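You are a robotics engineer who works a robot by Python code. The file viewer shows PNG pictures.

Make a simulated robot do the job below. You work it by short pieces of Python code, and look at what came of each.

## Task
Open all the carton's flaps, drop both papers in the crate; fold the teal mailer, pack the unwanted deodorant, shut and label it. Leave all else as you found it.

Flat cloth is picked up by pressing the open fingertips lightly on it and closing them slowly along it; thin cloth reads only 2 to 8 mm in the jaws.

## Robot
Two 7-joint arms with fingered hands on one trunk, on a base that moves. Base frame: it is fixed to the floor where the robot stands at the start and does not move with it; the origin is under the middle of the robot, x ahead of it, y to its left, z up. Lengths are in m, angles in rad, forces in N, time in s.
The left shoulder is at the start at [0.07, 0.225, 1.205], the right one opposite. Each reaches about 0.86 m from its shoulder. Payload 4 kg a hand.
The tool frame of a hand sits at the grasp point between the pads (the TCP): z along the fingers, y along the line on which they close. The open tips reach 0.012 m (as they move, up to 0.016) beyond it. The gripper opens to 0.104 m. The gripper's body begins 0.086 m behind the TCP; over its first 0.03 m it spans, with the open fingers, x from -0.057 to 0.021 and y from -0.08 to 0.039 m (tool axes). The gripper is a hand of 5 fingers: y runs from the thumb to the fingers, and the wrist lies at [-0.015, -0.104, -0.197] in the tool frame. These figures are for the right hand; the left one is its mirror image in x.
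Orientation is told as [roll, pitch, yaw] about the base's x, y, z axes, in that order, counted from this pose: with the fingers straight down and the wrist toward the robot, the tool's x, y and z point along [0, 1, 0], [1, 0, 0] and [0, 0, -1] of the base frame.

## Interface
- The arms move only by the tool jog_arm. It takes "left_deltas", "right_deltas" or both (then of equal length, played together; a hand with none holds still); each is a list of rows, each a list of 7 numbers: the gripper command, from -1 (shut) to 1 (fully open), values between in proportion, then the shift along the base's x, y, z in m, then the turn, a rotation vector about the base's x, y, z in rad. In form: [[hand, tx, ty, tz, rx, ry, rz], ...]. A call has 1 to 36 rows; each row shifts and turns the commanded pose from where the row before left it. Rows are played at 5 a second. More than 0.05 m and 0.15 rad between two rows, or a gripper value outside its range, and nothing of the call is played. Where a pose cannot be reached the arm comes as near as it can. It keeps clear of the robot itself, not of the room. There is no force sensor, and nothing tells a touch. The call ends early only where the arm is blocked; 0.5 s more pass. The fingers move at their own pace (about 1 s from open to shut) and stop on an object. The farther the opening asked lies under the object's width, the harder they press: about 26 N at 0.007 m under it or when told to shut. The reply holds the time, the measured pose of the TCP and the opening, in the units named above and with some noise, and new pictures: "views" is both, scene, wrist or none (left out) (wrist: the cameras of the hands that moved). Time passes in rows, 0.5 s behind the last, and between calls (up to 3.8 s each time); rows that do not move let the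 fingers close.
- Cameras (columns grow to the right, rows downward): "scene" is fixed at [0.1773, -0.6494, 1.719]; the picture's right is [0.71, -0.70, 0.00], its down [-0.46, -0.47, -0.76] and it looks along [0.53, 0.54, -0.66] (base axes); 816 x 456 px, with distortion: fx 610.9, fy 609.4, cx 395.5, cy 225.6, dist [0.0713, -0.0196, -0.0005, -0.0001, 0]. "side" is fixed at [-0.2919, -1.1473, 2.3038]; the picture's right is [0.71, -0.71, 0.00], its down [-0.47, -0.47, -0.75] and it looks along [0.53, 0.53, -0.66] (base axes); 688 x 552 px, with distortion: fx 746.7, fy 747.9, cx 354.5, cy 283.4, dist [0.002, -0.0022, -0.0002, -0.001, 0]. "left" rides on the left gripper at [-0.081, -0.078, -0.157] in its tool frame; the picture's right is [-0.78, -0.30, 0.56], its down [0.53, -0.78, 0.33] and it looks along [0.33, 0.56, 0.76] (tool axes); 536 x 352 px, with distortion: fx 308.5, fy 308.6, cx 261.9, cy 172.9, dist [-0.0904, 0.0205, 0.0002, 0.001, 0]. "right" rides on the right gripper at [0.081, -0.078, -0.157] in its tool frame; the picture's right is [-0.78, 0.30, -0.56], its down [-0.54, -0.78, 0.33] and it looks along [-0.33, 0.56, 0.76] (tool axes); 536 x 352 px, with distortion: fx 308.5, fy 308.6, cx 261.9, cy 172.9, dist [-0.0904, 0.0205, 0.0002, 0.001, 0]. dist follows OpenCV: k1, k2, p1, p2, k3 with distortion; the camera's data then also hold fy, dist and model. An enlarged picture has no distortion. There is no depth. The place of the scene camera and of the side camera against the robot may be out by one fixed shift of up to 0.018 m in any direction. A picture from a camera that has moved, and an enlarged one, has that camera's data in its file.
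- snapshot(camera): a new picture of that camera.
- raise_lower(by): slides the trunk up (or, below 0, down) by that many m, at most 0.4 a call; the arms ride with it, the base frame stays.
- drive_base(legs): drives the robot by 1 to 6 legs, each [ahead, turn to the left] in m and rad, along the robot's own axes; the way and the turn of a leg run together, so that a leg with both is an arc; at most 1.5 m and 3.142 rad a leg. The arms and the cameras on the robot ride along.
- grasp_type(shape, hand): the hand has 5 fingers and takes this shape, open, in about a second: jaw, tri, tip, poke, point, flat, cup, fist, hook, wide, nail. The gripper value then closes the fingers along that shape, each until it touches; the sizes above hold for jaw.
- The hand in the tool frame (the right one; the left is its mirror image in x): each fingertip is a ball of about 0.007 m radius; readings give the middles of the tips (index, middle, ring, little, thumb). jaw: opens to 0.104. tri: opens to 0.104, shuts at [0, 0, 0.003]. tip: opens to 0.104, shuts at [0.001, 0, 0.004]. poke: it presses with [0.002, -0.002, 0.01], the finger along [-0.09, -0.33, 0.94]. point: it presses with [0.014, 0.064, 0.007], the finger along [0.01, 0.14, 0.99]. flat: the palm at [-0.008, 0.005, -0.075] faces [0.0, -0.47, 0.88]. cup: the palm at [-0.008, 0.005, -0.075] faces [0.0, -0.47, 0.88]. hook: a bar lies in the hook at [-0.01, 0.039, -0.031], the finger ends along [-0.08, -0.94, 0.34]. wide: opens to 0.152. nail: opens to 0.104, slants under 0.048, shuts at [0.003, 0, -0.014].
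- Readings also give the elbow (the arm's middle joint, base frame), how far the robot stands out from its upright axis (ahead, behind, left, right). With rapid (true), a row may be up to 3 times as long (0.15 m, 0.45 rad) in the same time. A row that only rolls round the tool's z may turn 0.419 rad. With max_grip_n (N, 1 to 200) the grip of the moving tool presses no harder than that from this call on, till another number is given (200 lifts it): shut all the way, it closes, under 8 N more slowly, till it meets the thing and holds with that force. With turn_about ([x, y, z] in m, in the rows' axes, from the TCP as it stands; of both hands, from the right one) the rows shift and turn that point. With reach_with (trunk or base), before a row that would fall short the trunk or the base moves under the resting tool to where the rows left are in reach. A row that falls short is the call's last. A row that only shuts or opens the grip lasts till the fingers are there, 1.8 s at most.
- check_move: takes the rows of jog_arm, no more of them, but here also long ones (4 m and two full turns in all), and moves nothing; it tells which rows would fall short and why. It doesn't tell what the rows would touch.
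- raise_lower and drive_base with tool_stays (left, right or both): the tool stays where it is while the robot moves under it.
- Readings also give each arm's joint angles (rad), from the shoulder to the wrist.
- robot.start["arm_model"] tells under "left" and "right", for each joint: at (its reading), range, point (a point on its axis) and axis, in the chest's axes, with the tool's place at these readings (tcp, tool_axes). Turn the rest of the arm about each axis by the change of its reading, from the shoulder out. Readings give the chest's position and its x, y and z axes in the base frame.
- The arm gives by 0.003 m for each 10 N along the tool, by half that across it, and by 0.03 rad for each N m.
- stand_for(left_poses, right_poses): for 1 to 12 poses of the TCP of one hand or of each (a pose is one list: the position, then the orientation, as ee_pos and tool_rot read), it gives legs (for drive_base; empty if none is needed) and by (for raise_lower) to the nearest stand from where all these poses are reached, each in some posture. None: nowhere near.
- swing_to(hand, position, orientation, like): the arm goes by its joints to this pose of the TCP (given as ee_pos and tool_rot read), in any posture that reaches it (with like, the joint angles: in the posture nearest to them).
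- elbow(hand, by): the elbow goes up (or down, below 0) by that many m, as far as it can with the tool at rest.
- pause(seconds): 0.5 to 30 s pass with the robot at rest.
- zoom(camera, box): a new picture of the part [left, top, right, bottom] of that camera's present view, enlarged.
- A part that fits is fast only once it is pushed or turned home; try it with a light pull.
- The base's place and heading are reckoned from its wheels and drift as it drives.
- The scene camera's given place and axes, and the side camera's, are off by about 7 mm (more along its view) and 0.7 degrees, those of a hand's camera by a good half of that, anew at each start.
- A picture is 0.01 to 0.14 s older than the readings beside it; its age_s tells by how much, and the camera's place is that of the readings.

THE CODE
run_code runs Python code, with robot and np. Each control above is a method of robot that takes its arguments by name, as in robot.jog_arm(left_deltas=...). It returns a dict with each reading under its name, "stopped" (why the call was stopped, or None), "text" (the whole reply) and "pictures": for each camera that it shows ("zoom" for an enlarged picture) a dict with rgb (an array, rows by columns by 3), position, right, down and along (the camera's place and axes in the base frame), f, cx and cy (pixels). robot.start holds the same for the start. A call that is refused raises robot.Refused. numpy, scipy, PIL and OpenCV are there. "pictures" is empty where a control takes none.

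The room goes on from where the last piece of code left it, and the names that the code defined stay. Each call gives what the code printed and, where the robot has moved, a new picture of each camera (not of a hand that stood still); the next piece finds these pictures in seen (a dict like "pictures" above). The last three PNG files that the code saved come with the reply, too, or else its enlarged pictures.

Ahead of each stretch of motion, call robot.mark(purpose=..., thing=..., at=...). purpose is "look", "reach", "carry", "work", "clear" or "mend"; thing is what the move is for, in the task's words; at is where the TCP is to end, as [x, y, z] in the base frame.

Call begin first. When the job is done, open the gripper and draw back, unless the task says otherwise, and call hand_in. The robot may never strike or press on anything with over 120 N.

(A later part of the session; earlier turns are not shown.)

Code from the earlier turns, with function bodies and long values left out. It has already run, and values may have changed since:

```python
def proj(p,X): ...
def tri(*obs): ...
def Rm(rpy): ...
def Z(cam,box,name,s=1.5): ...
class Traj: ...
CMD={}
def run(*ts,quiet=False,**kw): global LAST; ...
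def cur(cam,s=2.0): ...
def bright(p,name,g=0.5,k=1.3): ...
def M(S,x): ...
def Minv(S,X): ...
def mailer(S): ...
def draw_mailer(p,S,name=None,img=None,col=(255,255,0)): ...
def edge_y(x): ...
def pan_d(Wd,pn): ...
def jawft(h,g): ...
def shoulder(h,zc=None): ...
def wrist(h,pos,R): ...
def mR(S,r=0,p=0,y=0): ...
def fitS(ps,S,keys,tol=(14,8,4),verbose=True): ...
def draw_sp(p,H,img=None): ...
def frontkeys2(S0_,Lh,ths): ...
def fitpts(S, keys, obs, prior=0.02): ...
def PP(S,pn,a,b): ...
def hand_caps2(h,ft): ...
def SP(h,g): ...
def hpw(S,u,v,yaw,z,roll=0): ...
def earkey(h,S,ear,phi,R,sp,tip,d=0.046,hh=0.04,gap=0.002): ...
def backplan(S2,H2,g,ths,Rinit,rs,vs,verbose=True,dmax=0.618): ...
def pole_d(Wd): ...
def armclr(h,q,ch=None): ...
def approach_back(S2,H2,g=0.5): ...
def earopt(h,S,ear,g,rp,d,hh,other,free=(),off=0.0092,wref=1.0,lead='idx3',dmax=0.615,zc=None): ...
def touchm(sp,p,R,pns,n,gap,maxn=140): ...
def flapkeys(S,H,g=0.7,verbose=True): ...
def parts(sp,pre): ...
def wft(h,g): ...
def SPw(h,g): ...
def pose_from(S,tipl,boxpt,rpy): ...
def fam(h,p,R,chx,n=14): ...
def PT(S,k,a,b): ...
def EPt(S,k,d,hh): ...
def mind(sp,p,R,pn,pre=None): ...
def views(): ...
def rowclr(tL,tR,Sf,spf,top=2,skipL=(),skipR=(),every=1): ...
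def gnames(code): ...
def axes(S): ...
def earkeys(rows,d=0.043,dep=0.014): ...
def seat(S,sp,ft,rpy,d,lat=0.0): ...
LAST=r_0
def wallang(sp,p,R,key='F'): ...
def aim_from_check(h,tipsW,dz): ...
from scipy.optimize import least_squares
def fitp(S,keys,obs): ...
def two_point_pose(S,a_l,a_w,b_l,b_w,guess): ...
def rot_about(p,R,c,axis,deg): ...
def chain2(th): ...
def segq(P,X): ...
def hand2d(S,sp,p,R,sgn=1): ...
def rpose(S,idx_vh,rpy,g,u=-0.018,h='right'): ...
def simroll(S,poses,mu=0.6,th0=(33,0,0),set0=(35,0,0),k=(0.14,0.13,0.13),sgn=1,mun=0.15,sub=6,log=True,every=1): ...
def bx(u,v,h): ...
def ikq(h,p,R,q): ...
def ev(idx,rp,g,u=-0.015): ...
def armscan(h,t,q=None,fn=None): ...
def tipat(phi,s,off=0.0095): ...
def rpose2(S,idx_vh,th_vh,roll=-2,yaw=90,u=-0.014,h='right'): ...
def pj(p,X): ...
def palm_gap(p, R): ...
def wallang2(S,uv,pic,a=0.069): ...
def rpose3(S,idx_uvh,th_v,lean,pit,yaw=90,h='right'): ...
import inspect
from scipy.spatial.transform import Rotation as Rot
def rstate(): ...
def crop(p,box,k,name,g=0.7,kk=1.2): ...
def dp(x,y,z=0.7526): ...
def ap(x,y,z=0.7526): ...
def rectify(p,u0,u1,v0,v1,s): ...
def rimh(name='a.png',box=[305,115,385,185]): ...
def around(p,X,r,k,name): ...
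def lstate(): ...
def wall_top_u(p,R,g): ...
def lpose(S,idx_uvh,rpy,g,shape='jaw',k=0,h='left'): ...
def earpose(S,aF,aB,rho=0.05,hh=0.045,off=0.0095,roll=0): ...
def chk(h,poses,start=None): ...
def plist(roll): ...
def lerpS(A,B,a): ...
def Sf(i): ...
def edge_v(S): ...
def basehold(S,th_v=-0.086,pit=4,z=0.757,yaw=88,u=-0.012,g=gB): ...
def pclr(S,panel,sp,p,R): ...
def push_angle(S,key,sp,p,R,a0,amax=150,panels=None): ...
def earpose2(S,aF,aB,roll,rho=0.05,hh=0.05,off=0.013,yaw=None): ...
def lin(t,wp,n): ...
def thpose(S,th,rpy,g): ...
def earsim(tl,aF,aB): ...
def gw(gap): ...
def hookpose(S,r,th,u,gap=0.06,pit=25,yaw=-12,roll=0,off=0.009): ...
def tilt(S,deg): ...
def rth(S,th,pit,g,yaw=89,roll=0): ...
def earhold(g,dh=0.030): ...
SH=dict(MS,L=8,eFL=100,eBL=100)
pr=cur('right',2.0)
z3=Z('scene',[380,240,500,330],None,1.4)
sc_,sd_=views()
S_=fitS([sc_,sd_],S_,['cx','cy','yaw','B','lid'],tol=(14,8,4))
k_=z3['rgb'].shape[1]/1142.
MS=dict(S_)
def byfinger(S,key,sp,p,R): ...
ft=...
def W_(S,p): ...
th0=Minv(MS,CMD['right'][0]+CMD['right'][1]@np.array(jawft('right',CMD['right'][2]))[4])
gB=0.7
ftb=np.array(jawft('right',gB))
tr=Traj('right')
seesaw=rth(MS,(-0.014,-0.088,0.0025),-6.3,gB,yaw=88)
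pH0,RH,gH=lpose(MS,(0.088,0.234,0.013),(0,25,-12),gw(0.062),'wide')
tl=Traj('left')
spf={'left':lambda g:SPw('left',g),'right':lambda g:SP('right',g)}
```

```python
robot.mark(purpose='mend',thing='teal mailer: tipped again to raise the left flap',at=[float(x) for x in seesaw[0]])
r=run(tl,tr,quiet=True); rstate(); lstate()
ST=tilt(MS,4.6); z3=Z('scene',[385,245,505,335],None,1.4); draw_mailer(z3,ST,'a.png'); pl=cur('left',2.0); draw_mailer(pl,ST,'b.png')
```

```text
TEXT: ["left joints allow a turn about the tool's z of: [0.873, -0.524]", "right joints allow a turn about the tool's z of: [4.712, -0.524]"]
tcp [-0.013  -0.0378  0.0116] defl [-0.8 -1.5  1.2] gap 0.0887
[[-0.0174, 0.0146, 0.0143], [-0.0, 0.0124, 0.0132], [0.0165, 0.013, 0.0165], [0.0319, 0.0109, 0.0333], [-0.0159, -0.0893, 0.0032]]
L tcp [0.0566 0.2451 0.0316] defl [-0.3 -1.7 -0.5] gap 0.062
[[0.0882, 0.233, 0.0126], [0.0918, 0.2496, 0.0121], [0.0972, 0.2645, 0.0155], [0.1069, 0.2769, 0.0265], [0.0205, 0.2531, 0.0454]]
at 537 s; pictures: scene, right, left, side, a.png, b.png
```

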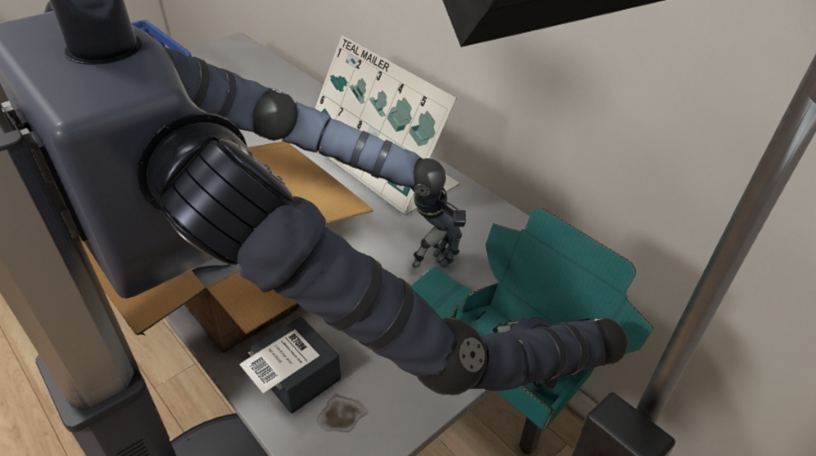

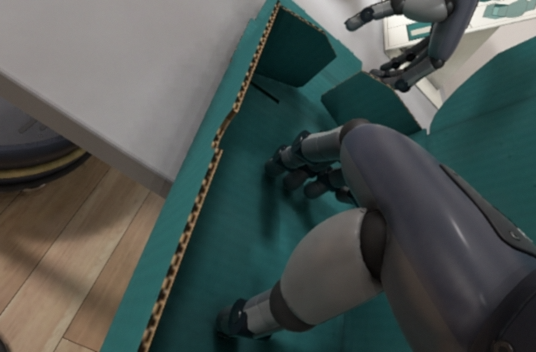

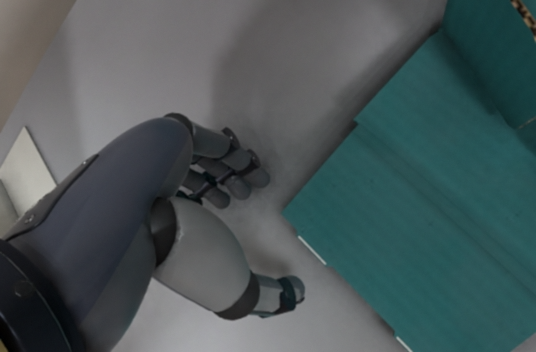

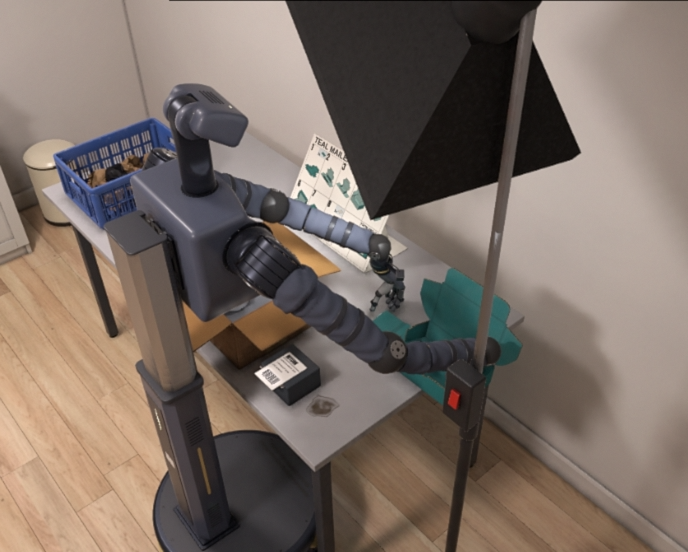

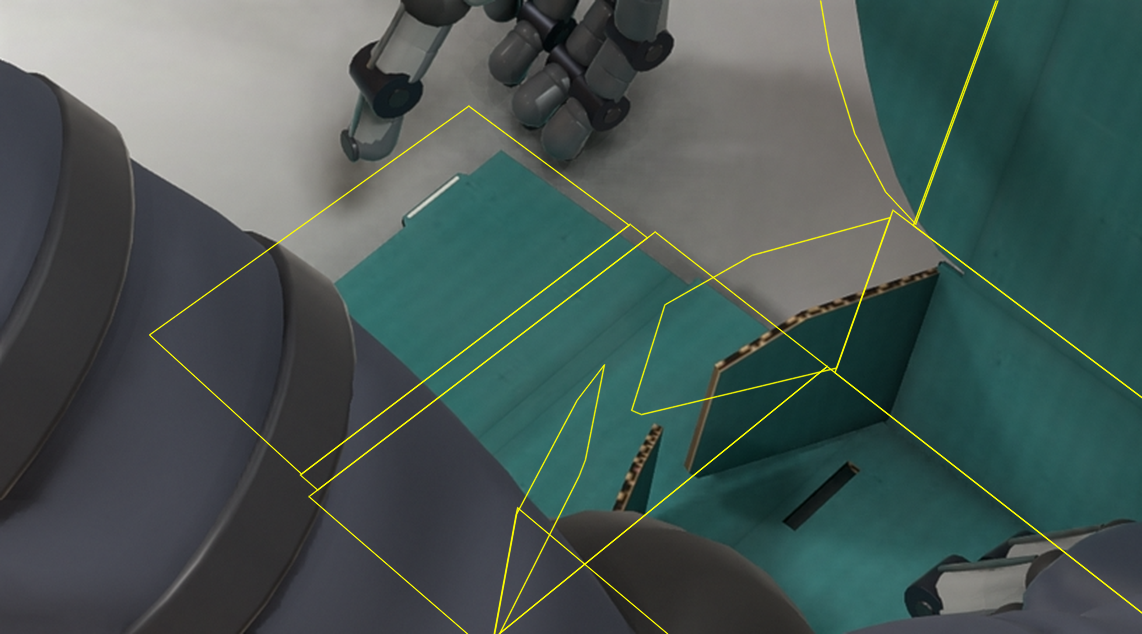

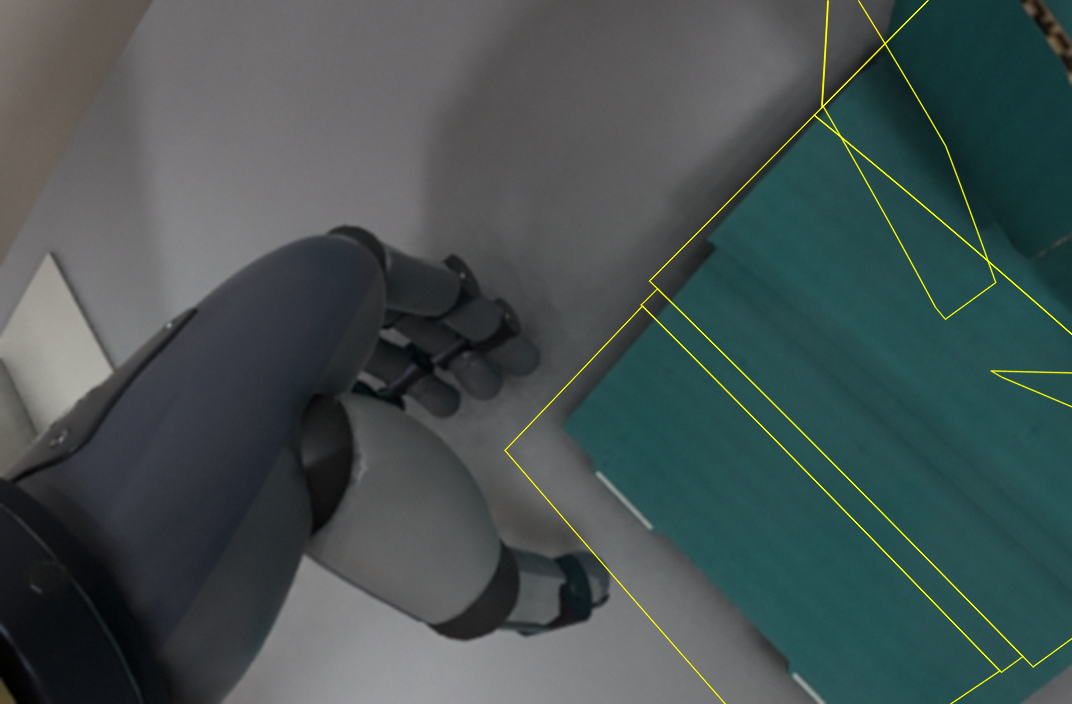

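```python
sc_,sd_=views(); S_=dict(ST,cx=0.823,cy=-0.30,yaw=3.5,roll=4,z=0.752)
S_=fitS([sc_,sd_,z3],S_,['cx','cy','yaw','roll','L','B'],tol=(14,8,4))
k_=z3['rgb'].shape[1]/1142.
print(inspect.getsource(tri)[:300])
cor=tri([(z3,np.array([501,151])*k_),(pl,np.array([562,427]))]); print(cor)
draw_mailer(z3,S_,'a.png'); draw_mailer(pl,S_,'b.png')
SF=dict(S_,roll=0,z=0.7513,L=0); print('edge',[round(Minv(SF,np.array([x,edge_y(x),0.75]))[1],4) for x in (0.745,0.89)])
```

```text
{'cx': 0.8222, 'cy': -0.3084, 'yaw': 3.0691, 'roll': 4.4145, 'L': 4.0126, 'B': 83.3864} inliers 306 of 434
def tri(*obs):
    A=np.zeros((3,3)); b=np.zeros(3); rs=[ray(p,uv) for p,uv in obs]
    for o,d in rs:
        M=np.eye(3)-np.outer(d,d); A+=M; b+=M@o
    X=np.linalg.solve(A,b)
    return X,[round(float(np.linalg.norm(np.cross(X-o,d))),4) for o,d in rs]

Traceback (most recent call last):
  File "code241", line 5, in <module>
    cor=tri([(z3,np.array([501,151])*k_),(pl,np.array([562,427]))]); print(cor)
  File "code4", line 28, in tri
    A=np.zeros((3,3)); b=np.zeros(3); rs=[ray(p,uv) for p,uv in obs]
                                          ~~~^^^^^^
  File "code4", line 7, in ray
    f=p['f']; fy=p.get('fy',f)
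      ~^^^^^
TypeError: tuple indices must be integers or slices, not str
at 537 s; pictures: 668_zoom.png, 669_zoom.png
```

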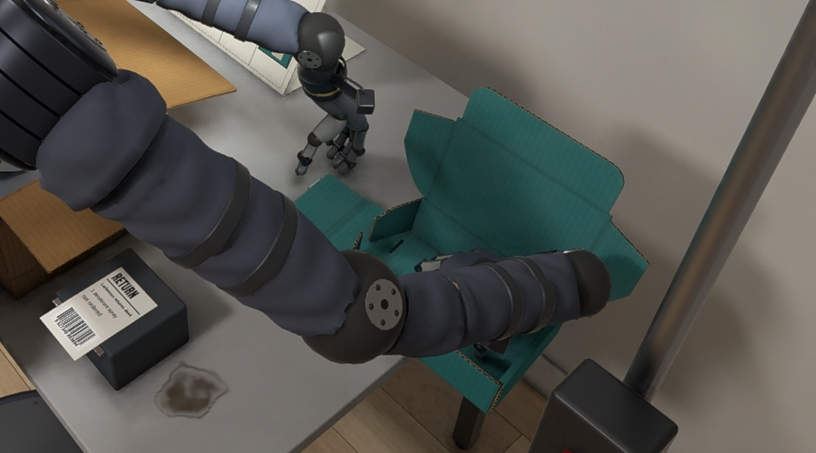

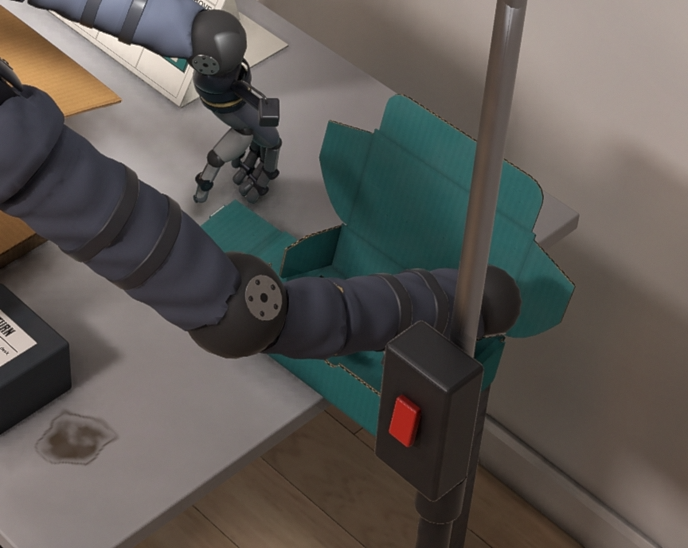

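```python
cor=tri((z3,np.array([501,151])*k_),(pl,np.array([562,427]))); print(cor)
draw_mailer(z3,S_,'a.png'); draw_mailer(pl,S_,'b.png')
SF=dict(S_,roll=0,z=0.7513,L=0); print('edge',[round(Minv(SF,np.array([x,edge_y(x),0.75]))[1],4) for x in (0.745,0.89)], Minv(SF,cor[0]), S_['z'])
pr=cur('right',2.0); draw_mailer(pr,S_,'c.png')
```

```text
(array([ 0.8789, -0.0478,  0.7757]), [0.0001, 0.0001])
edge [np.float64(0.0023), np.float64(-0.0114)] [0.0706 0.2572 0.0244] 0.752
at 537 s; pictures: a.png, b.png, c.png
```

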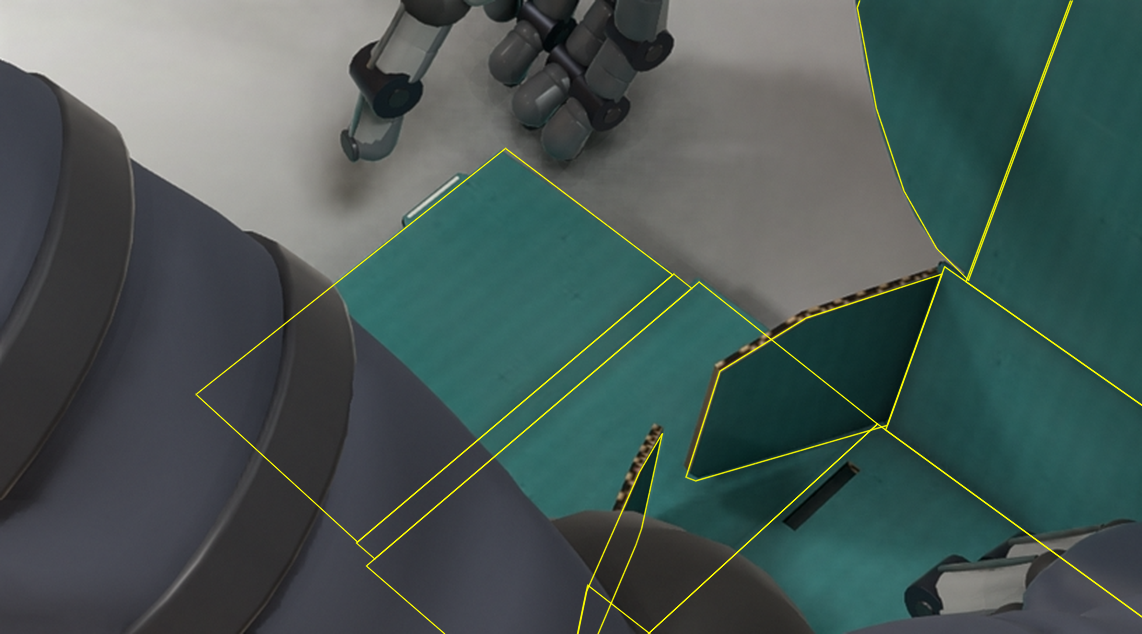

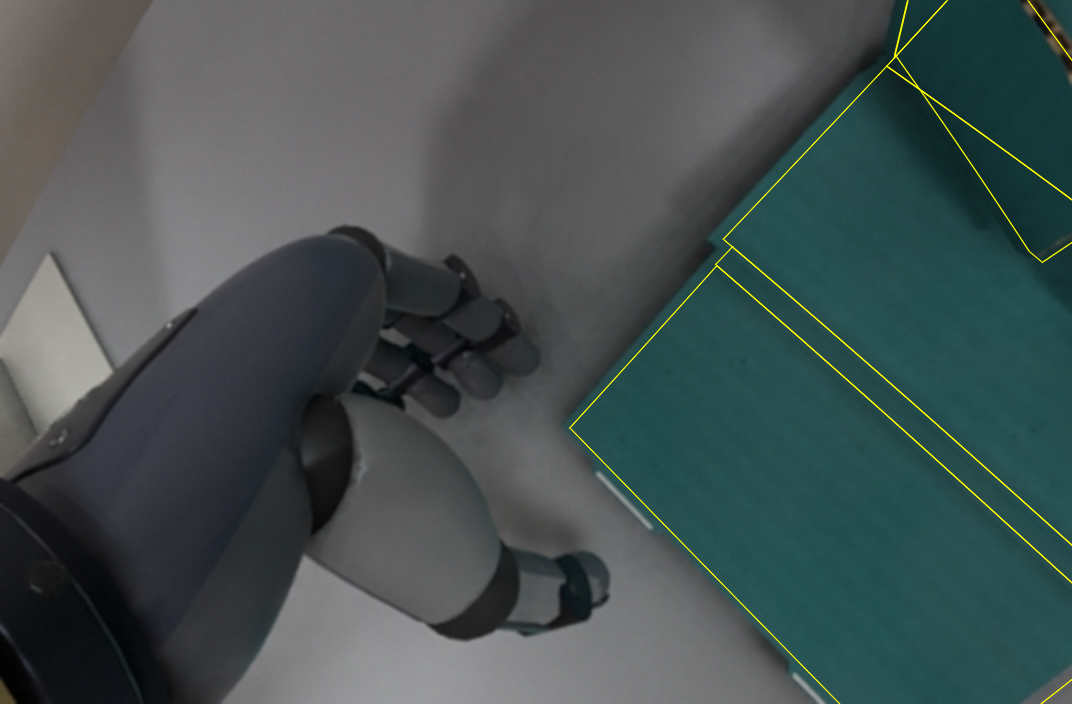

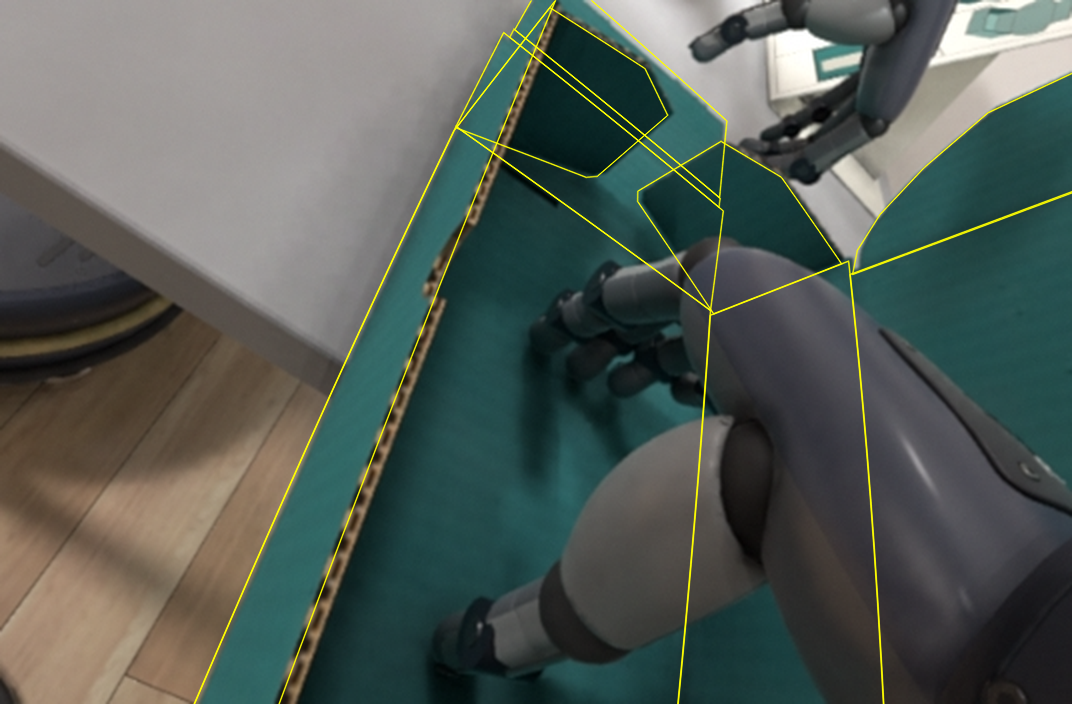

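```python
thw=CMD['right'][0]+CMD['right'][1]@ftb[4]
R2=Rot.from_rotvec([0,0,np.radians(-2.5)]).as_matrix()@mR(MS,0,-6.9,88); p2=thw+np.array([0.0,0.037,0.0])-R2@ftb[4]
tr=Traj('right'); tr.to(p2,R2,gB,n=7)
robot.mark(purpose='mend',thing='teal mailer: drawn back onto the table',at=[float(x) for x in p2])
r=run(tr,quiet=True)
sc_,sd_=views(); z3=Z('scene',[385,245,505,335],None,1.4); pl=cur('left',2.0)
S_=fitS([sc_,sd_,z3],dict(S_,cy=S_['cy']+0.035,yaw=1.5,z=0.7545,L=0),['cx','cy','yaw','roll','B'],tol=(14,8,4))
draw_mailer(z3,S_,'a.png'); draw_mailer(pl,S_,'b.png')
```

```text
TEXT: ["right joints allow a turn about the tool's z of: [4.887, -1.222]"]
{'cx': 0.8227, 'cy': -0.3065, 'yaw': 2.9162, 'roll': 5.4746, 'B': 84.2161} inliers 295 of 430
at 539 s; pictures: scene, right, side, a.png, b.png
```

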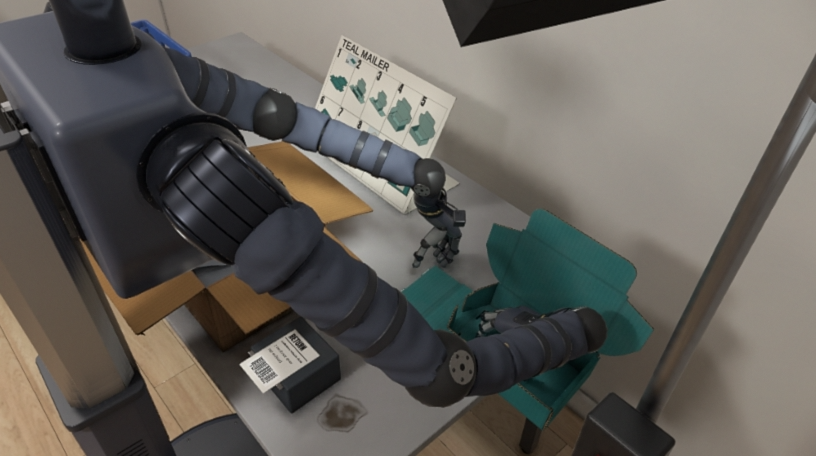

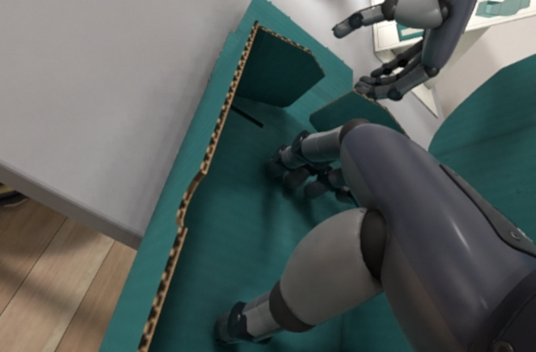

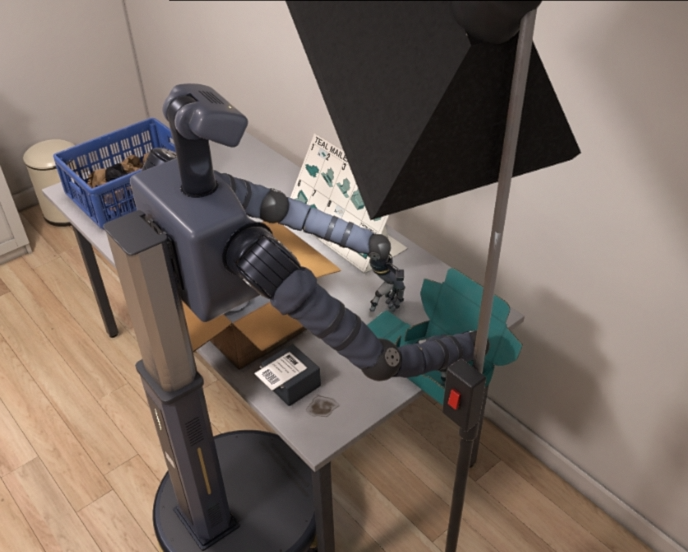

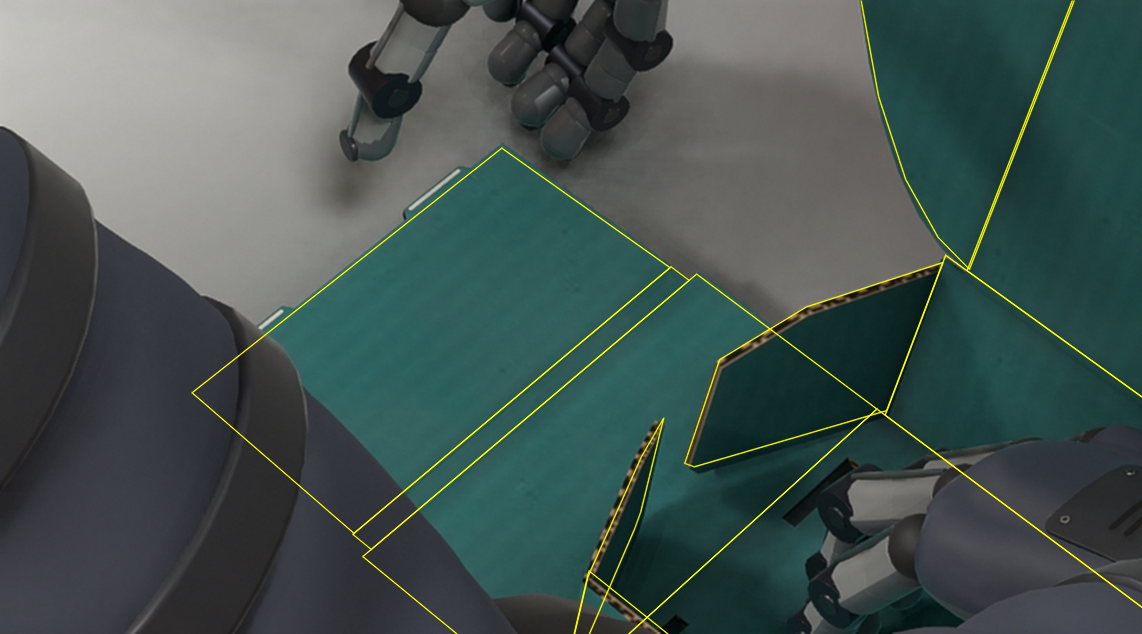

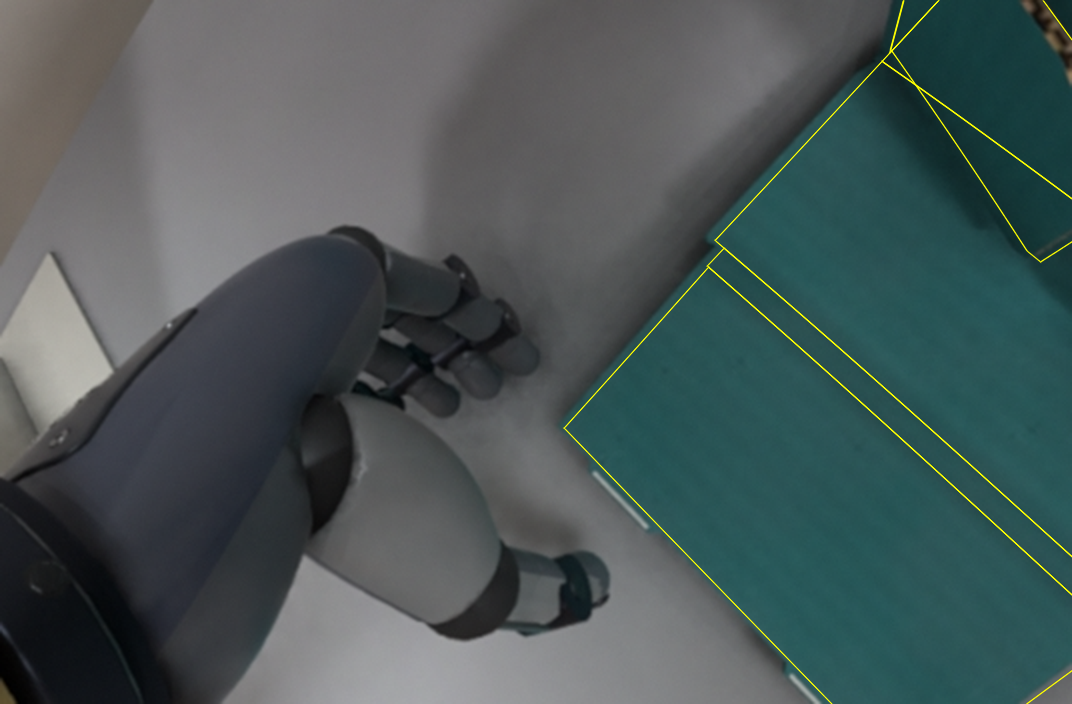

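```python
cor=tri((z3,np.array([502,147])*k_),(pl,np.array([562,427])))[0]
MS=dict(S_,roll=0,z=0.7513,L=0,cx=0.8235,cy=-0.3065,yaw=2.9,B=83.5,F=88.5); Ub,Vb,Zb=axes(MS); print(cor,Minv(MS,cor)); rstate()
def hookp(r,th,u=0.0665,yaw=-15,pit=25,off=0.0095,gap=0.062):
    a=np.radians(th); return lpose(MS,(u,0.1155+r*np.cos(a)+off*np.sin(a),r*np.sin(a)-off*np.cos(a)),(0,pit,yaw),gw(gap),'wide')
PL=[lpose(MS,(0.088,0.236,0.013),(0,25,-15),gH,'wide'),lpose(MS,(0.067,0.236,0.0115),(0,25,-15),gH,'wide'),hookp(0.125,25),hookp(0.13,45),hookp(0.133,62)]
PL+=[lpose(MS,(0.02,0.175,0.115),(0,0,-35),gw(0.034),'wide'),lpose(MS,(0.0,0.142,0.10),(0,-22,-44),gw(0.034),'wide')]
for ph,s,pt,yw,g in ((30,0.038,-22,-70,-0.35),(60,0.042,-18,-80,-0.3),(90,0.044,-15,-85,-0.2),(120,0.046,-11,-89,-0.05)):
    v,hh=tipat(ph,s); PL.append(lpose(MS,(-0.014,-v,hh),(0,pt,yw),gw((g+1)*0.052),'wide'))
PL.append(lpose(MS,(-0.014,0.1,0.028),(0,0,-90),gw(0.08),'wide')); PL.append(lpose(MS,(-0.014,0.1,0.028),(0,10,-90),gw(0.08),'wide'))
print(chk('left',PL).split('\n')[0][:700])
print([round(np.linalg.norm(wrist('left',p,R)-shoulder('left')),3) for p,R,g in PL])
```

```text
[ 0.8783 -0.0487  0.7786] [0.0678 0.2547 0.0273]
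tcp [-0.0105  0.0228  0.0148] defl [-0.7 -2.5  3.9] gap 0.0896
[[-0.0106, 0.0753, 0.018], [0.0059, 0.0733, 0.0182], [0.0231, 0.071, 0.0202], [0.0382, 0.0675, 0.037], [-0.0164, -0.0316, 0.0053]]
every row is in reach
[np.float64(0.605), np.float64(0.592), np.float64(0.578), np.float64(0.572), np.float64(0.579), np.float64(0.499), np.float64(0.498), np.float64(0.523), np.float64(0.557), np.float64(0.585), np.float64(0.607), np.float64(0.6), np.float64(0.611)]
at 539 s; pictures: scene, side
```

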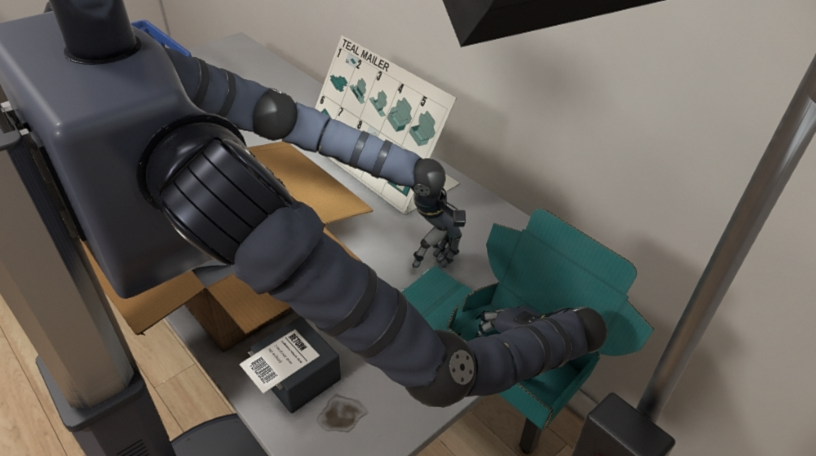

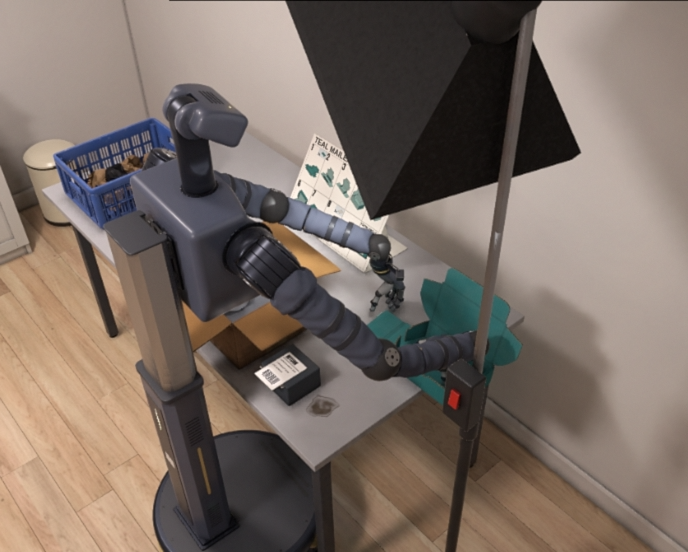

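```python
tl=Traj('left'); tl.via([lpose(MS,(0.084,0.238,0.0125),(0,25,-15),gH,'wide'),lpose(MS,(0.0655,0.235,0.0115),(0,25,-15),gH,'wide')],v=0.010,smooth=0.005)
robot.mark(purpose='reach',thing='teal mailer: left side flap',at=[float(x) for x in tl.p[-1]])
def fhold(v,h=0.0005,pit=6,u=-0.016,yaw=87,g=gB): return lpose(MS,(u,v,h),(0,pit,yaw),g,'jaw',k=0,h='right')
tr=Traj('right'); tr.hold(len(tl)); tr.to(*fhold(0.070,u=-0.012,yaw=85),n=4)
r=run(tl,tr,quiet=True); rstate(); lstate()
tl=Traj('left'); lin(tl,hookp(0.122,17,u=0.0655),3); lin(tl,hookp(0.123,25,u=0.0655),4)
robot.mark(purpose='work',thing='teal mailer: left side wall raised',at=[float(x) for x in tl.p[-1]])
r=run(tl,quiet=True); lstate()
S2=dict(MS,L=25); z3=Z('scene',[385,245,505,335],None,1.4); pr=cur('right',2.0); draw_mailer(z3,S2,'a.png'); draw_mailer(pr,S2,'b.png'); pl=cur('left',2.0); draw_mailer(pl,S2,'c.png')
```

```text
TEXT: ["left joints allow a turn about the tool's z of: [1.047, -0.524]", "right joints allow a turn about the tool's z of: [2.967, -1.571]"]
tcp [-0.0115  0.023   0.0177] defl [-1.2  3.9  8.7] gap 0.0879
[[-0.0129, 0.0751, 0.0104], [0.0046, 0.0745, 0.0099], [0.0209, 0.0721, 0.013], [0.0362, 0.0724, 0.0299], [-0.0163, -0.029, 0.0184]]
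L tcp [0.0355 0.2496 0.0315] defl [0.3 0.3 0.9] gap 0.0624
[[0.0664, 0.2359, 0.0125], [0.0708, 0.2524, 0.012], [0.077, 0.2669, 0.0154], [0.0873, 0.2789, 0.0264], [-0.0002, 0.2594, 0.0453]]
TEXT: ["left joints allow a turn about the tool's z of: [1.222, -0.524]"]
L tcp [0.0365 0.245  0.0632] defl [ 1.4 -0.3  0.7] gap 0.0623
[[0.0675, 0.2313, 0.0443], [0.072, 0.2477, 0.0438], [0.0782, 0.2623, 0.0473], [0.0884, 0.2742, 0.0583], [0.0008, 0.2548, 0.0769]]
at 544 s; pictures: scene, right, left, side, a.png, b.png, c.png
```

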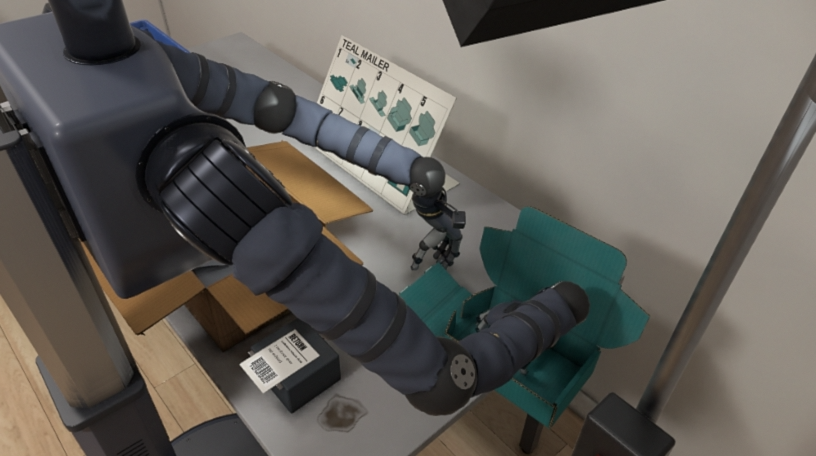

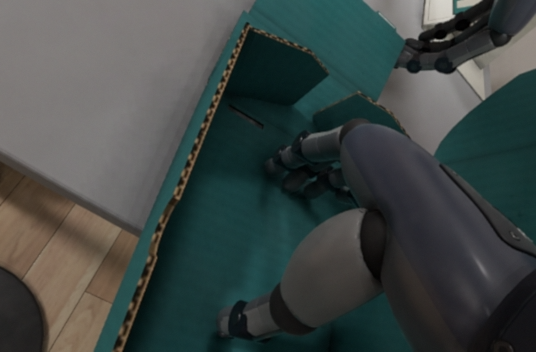

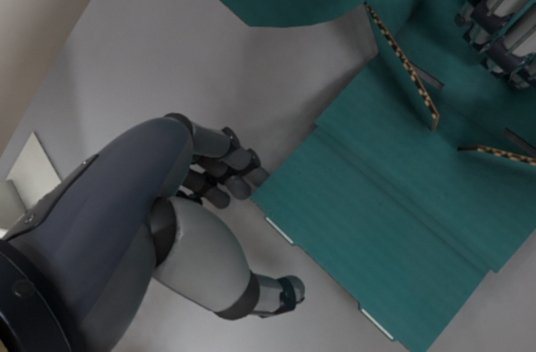

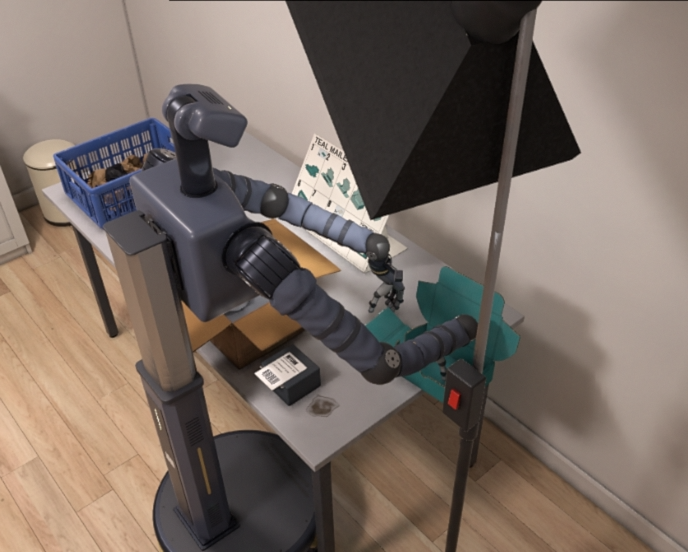

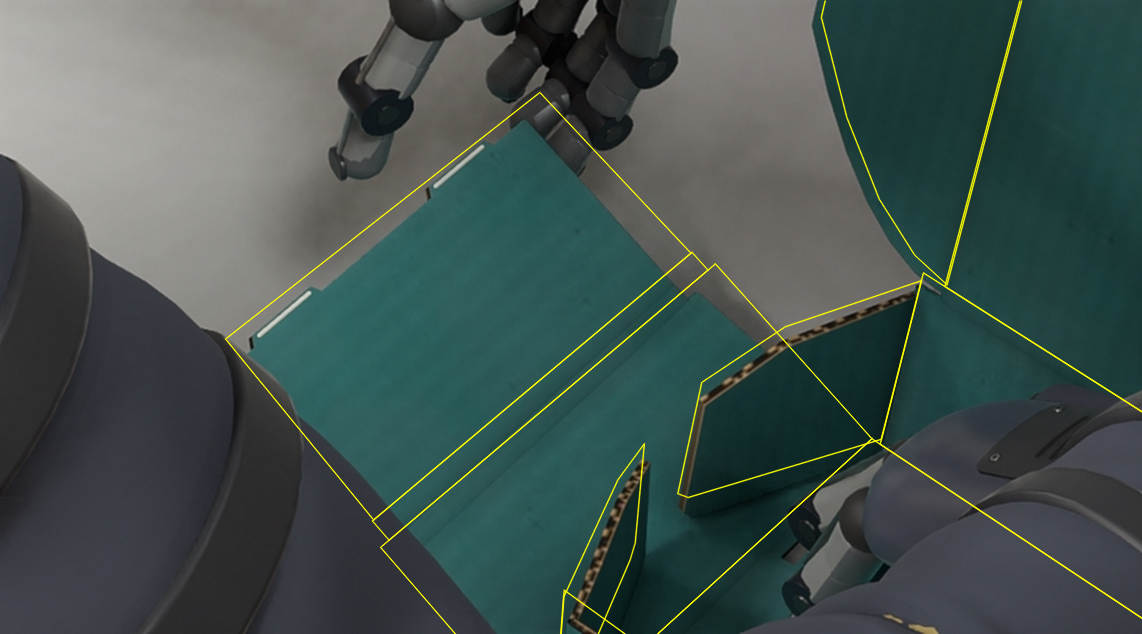

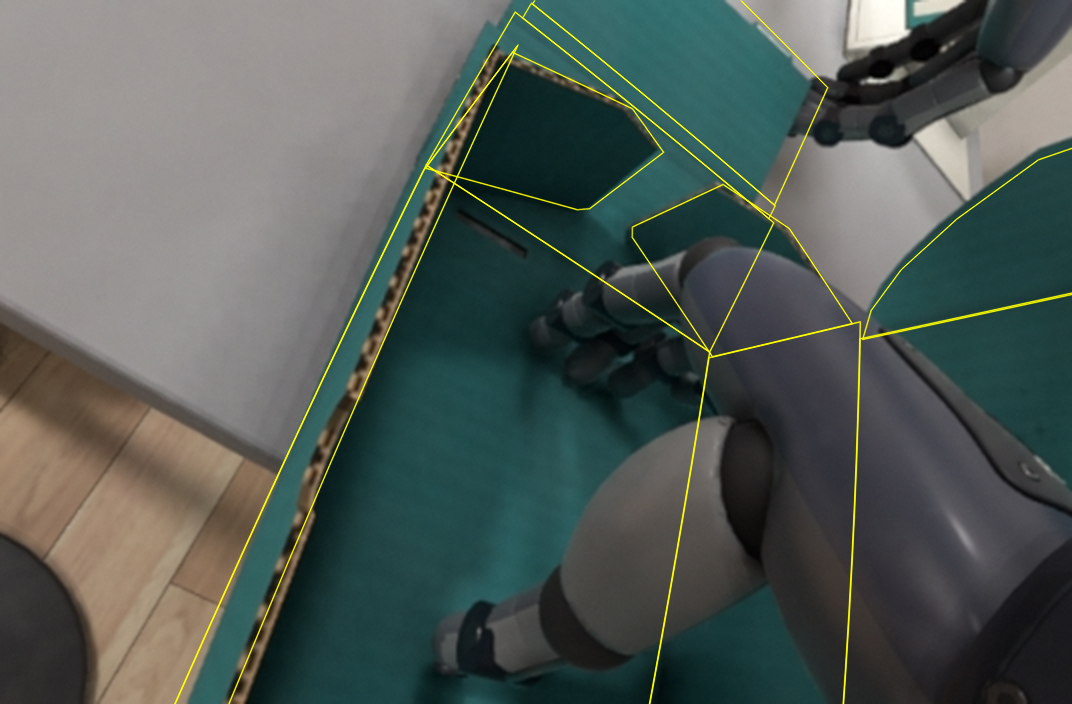

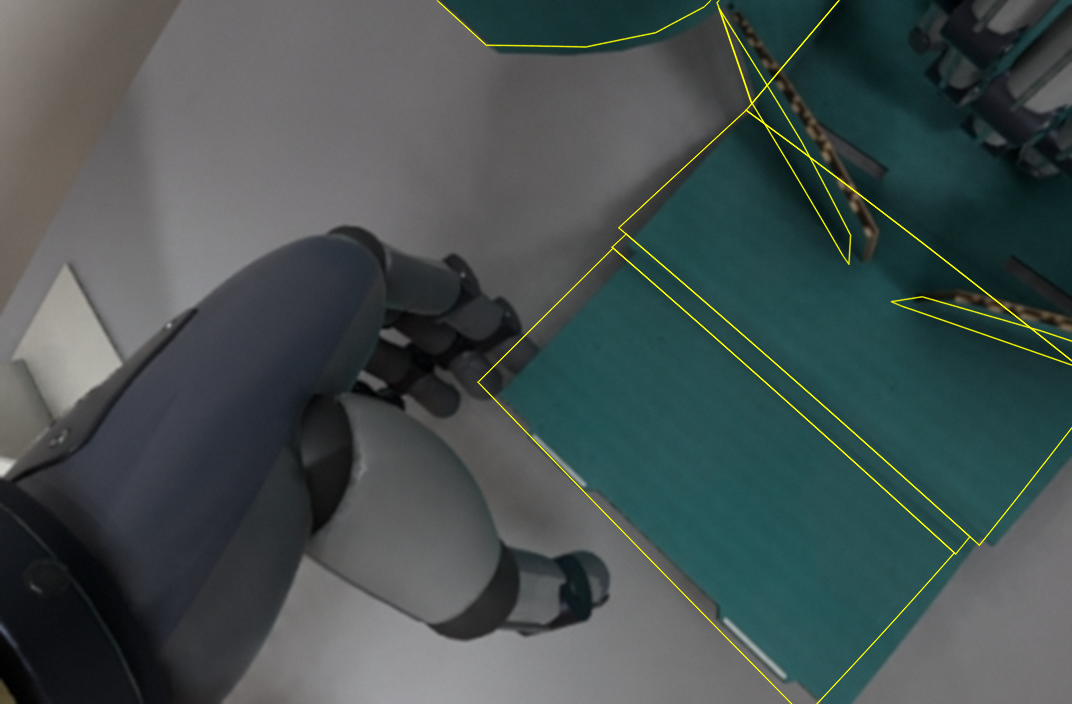

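```python
sg=1 if PT(MS,'L2',0.065,0.068)[0]>PT(MS,'L2',0.065,-0.068)[0] else -1
def fitflap(S,obs,keys):
    def res(x):
        T=dict(S); T.update(zip(keys,x)); T['L2']=T['L1']; out=[]
        for pic,uv,k,a,b in obs:
            P=EPt(T,k,a,b) if k[0] in 'ew' else PT(T,k,a,b); P=P+([0,0,0.001] if k[0]=='L' else 0)
            out+=list(np.array(proj(pic,P)).ravel()[:2]-np.array(uv))
        return out
    r=least_squares(res,[S[k] for k in keys],x_scale=[0.001 if k in('cx','cy') else 1 for k in keys]); T=dict(S); T.update(zip(keys,r.x)); T['L2']=T['L1']
    print({k:round(float(v),4) for k,v in zip(keys,r.x)},np.round(r.fun,0)); return T
obs=[(z3,np.array([526,120])*k_,'L2',0.0657,0.068*sg),(z3,np.array([250,349])*k_,'L2',0.0657,-0.068*sg),(z3,np.array([697,293])*k_,'L',0.0684,0.075*sg),
(pl,(502,388),'L2',0.0657,0.068*sg),(pl,(628,249),'L',0.0684,0.075*sg),(pl,(993,545),'L',0.0684,-0.075*sg),(pr,(489,21),'L',0.0684,-0.075*sg),(pr,(811,79),'L2',0.0657,0.068*sg),
(z3,np.array([703,402])*k_,'eBL',0.07,0.049),(z3,np.array([645,463])*k_,'eFL',0.07,0.049),(z3,np.array([573,620])*k_,'eFL',0.0,0.066),(z3,np.array([918,291])*k_,'eBL',0.0,0.066),(pr,(497,54),'eFL',0,0.066),(pr,(660,150),'eFL',0.07,0.049)]
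S2=fitflap(dict(MS,L=20),obs,['cx','cy','yaw','L','L1','eFL','eBL','F','B'])
draw_mailer(z3,S2,'a.png'); draw_mailer(pl,S2,'c.png')
p=np.array(LAST['left_ee_pos']); R=Rm(LAST['left_tool_rot']); print(Minv(S2,p+R@np.array(LAST['left_fingertips'])[0]))
```

```text
{'cx': 0.8247, 'cy': -0.3108, 'yaw': 4.8537, 'L': 14.4445, 'L1': 11.4456, 'eFL': 68.8689, 'eBL': 69.3763, 'F': 87.2577, 'B': 84.6045} [ 10. -12. -18.  17.  -1.  -2.  -3.  -1.   1.  -4.  -2.  -2.  -4.   3.  10.   3.  -1.   1.   1.  -4.   1.  -1.  -0.  -3.  -4.   2.  -6.   1.]
[0.0745 0.2332 0.0443]
at 544 s; pictures: a.png, c.png
```

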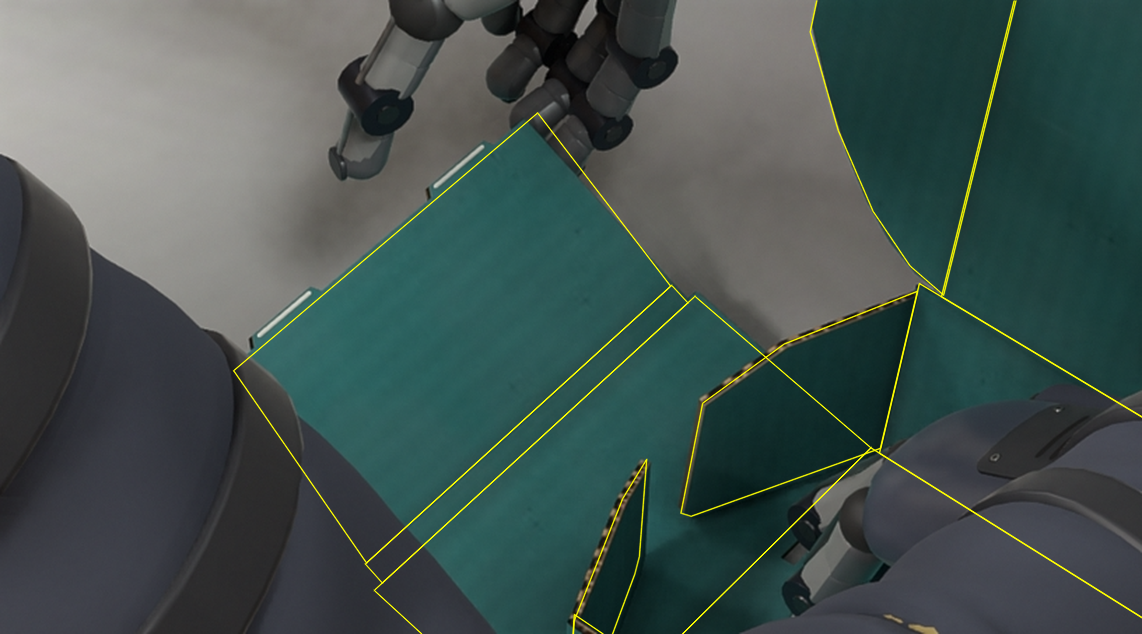

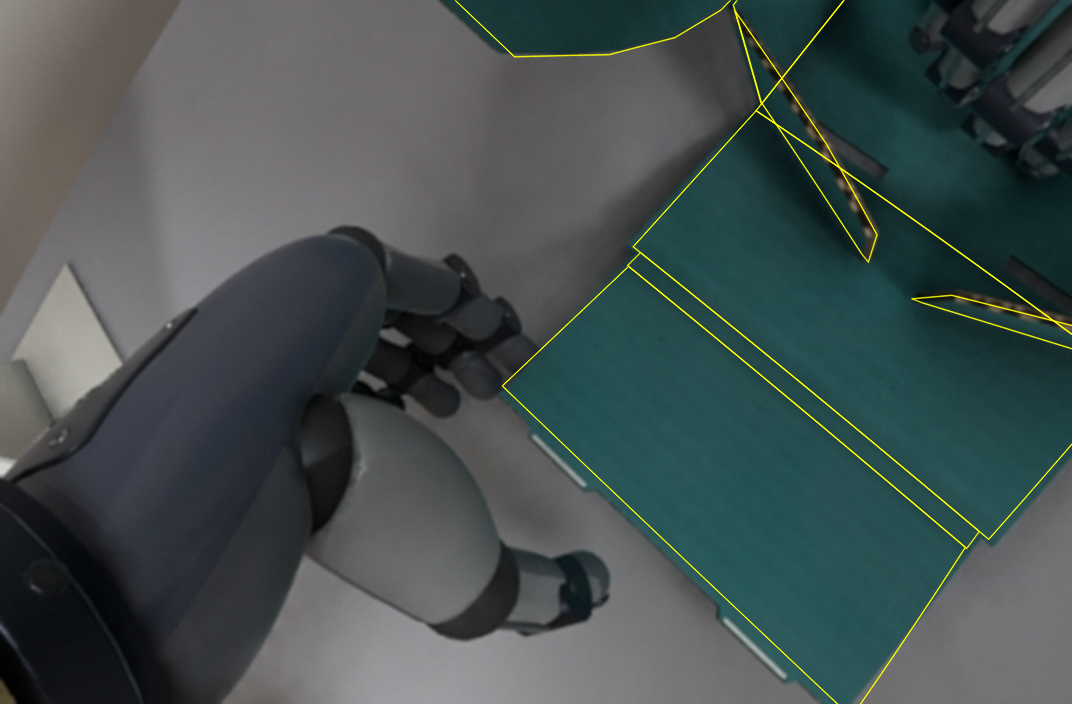

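```python
obs2=[o for i,o in enumerate(obs) if i!=1]+[(z3,np.array([250,349])*k_,'L2',0.0657,-0.053*sg),(z3,np.array([322,290])*k_,'L2',0.0657,-0.024*sg),(z3,np.array([496,145])*k_,'L2',0.0657,0.053*sg),(pl,(716,604),'L2',0.0657,-0.024*sg),(pl,(600,490),'L2',0.0657,0.024*sg)]
S2=fitflap(dict(MS,L=20),obs2,['cx','cy','yaw','L','L1','eFL','eBL','F','B'])
print(Minv(S2,p+R@np.array(LAST['left_fingertips'])[0]))
for k in ('eFL','eBL'):
    P=Minv(S2,EPt(S2,k,0.066,0.002)); print(k,P, np.degrees(np.arctan2(P[2],P[1]-0.1155+0.001)))
z1=Z('right',[220,20,380,140],None,1.8); bright(z1,'a.png',0.5,1.6)
z2=Z('left',[380,60,536,190],None,1.8); bright(z2,'b.png',0.5,1.6)
```

```text
{'cx': 0.8234, 'cy': -0.3111, 'yaw': 4.5646, 'L': 14.2892, 'L1': 8.2604, 'eFL': 68.6939, 'eBL': 69.3106, 'F': 87.8426, 'B': 84.2346} [-2. -2. -1. -0. -1.  6.  3. -4. -2. -1. -4.  2. -3.  5. -1.  1.  0. -2. -0. -2.  1. -1. -4.  1. -8.  2.  5. -5.  0. -2. -4. -0.  2. -0. -1. -1.]
[0.0746 0.2338 0.0443]
eFL [-0.0126  0.1365  0.0043] 11.10215320533105
eBL [0.0128 0.1358 0.0082] 21.021579466499585
at 544 s; pictures: a.png, b.png
```

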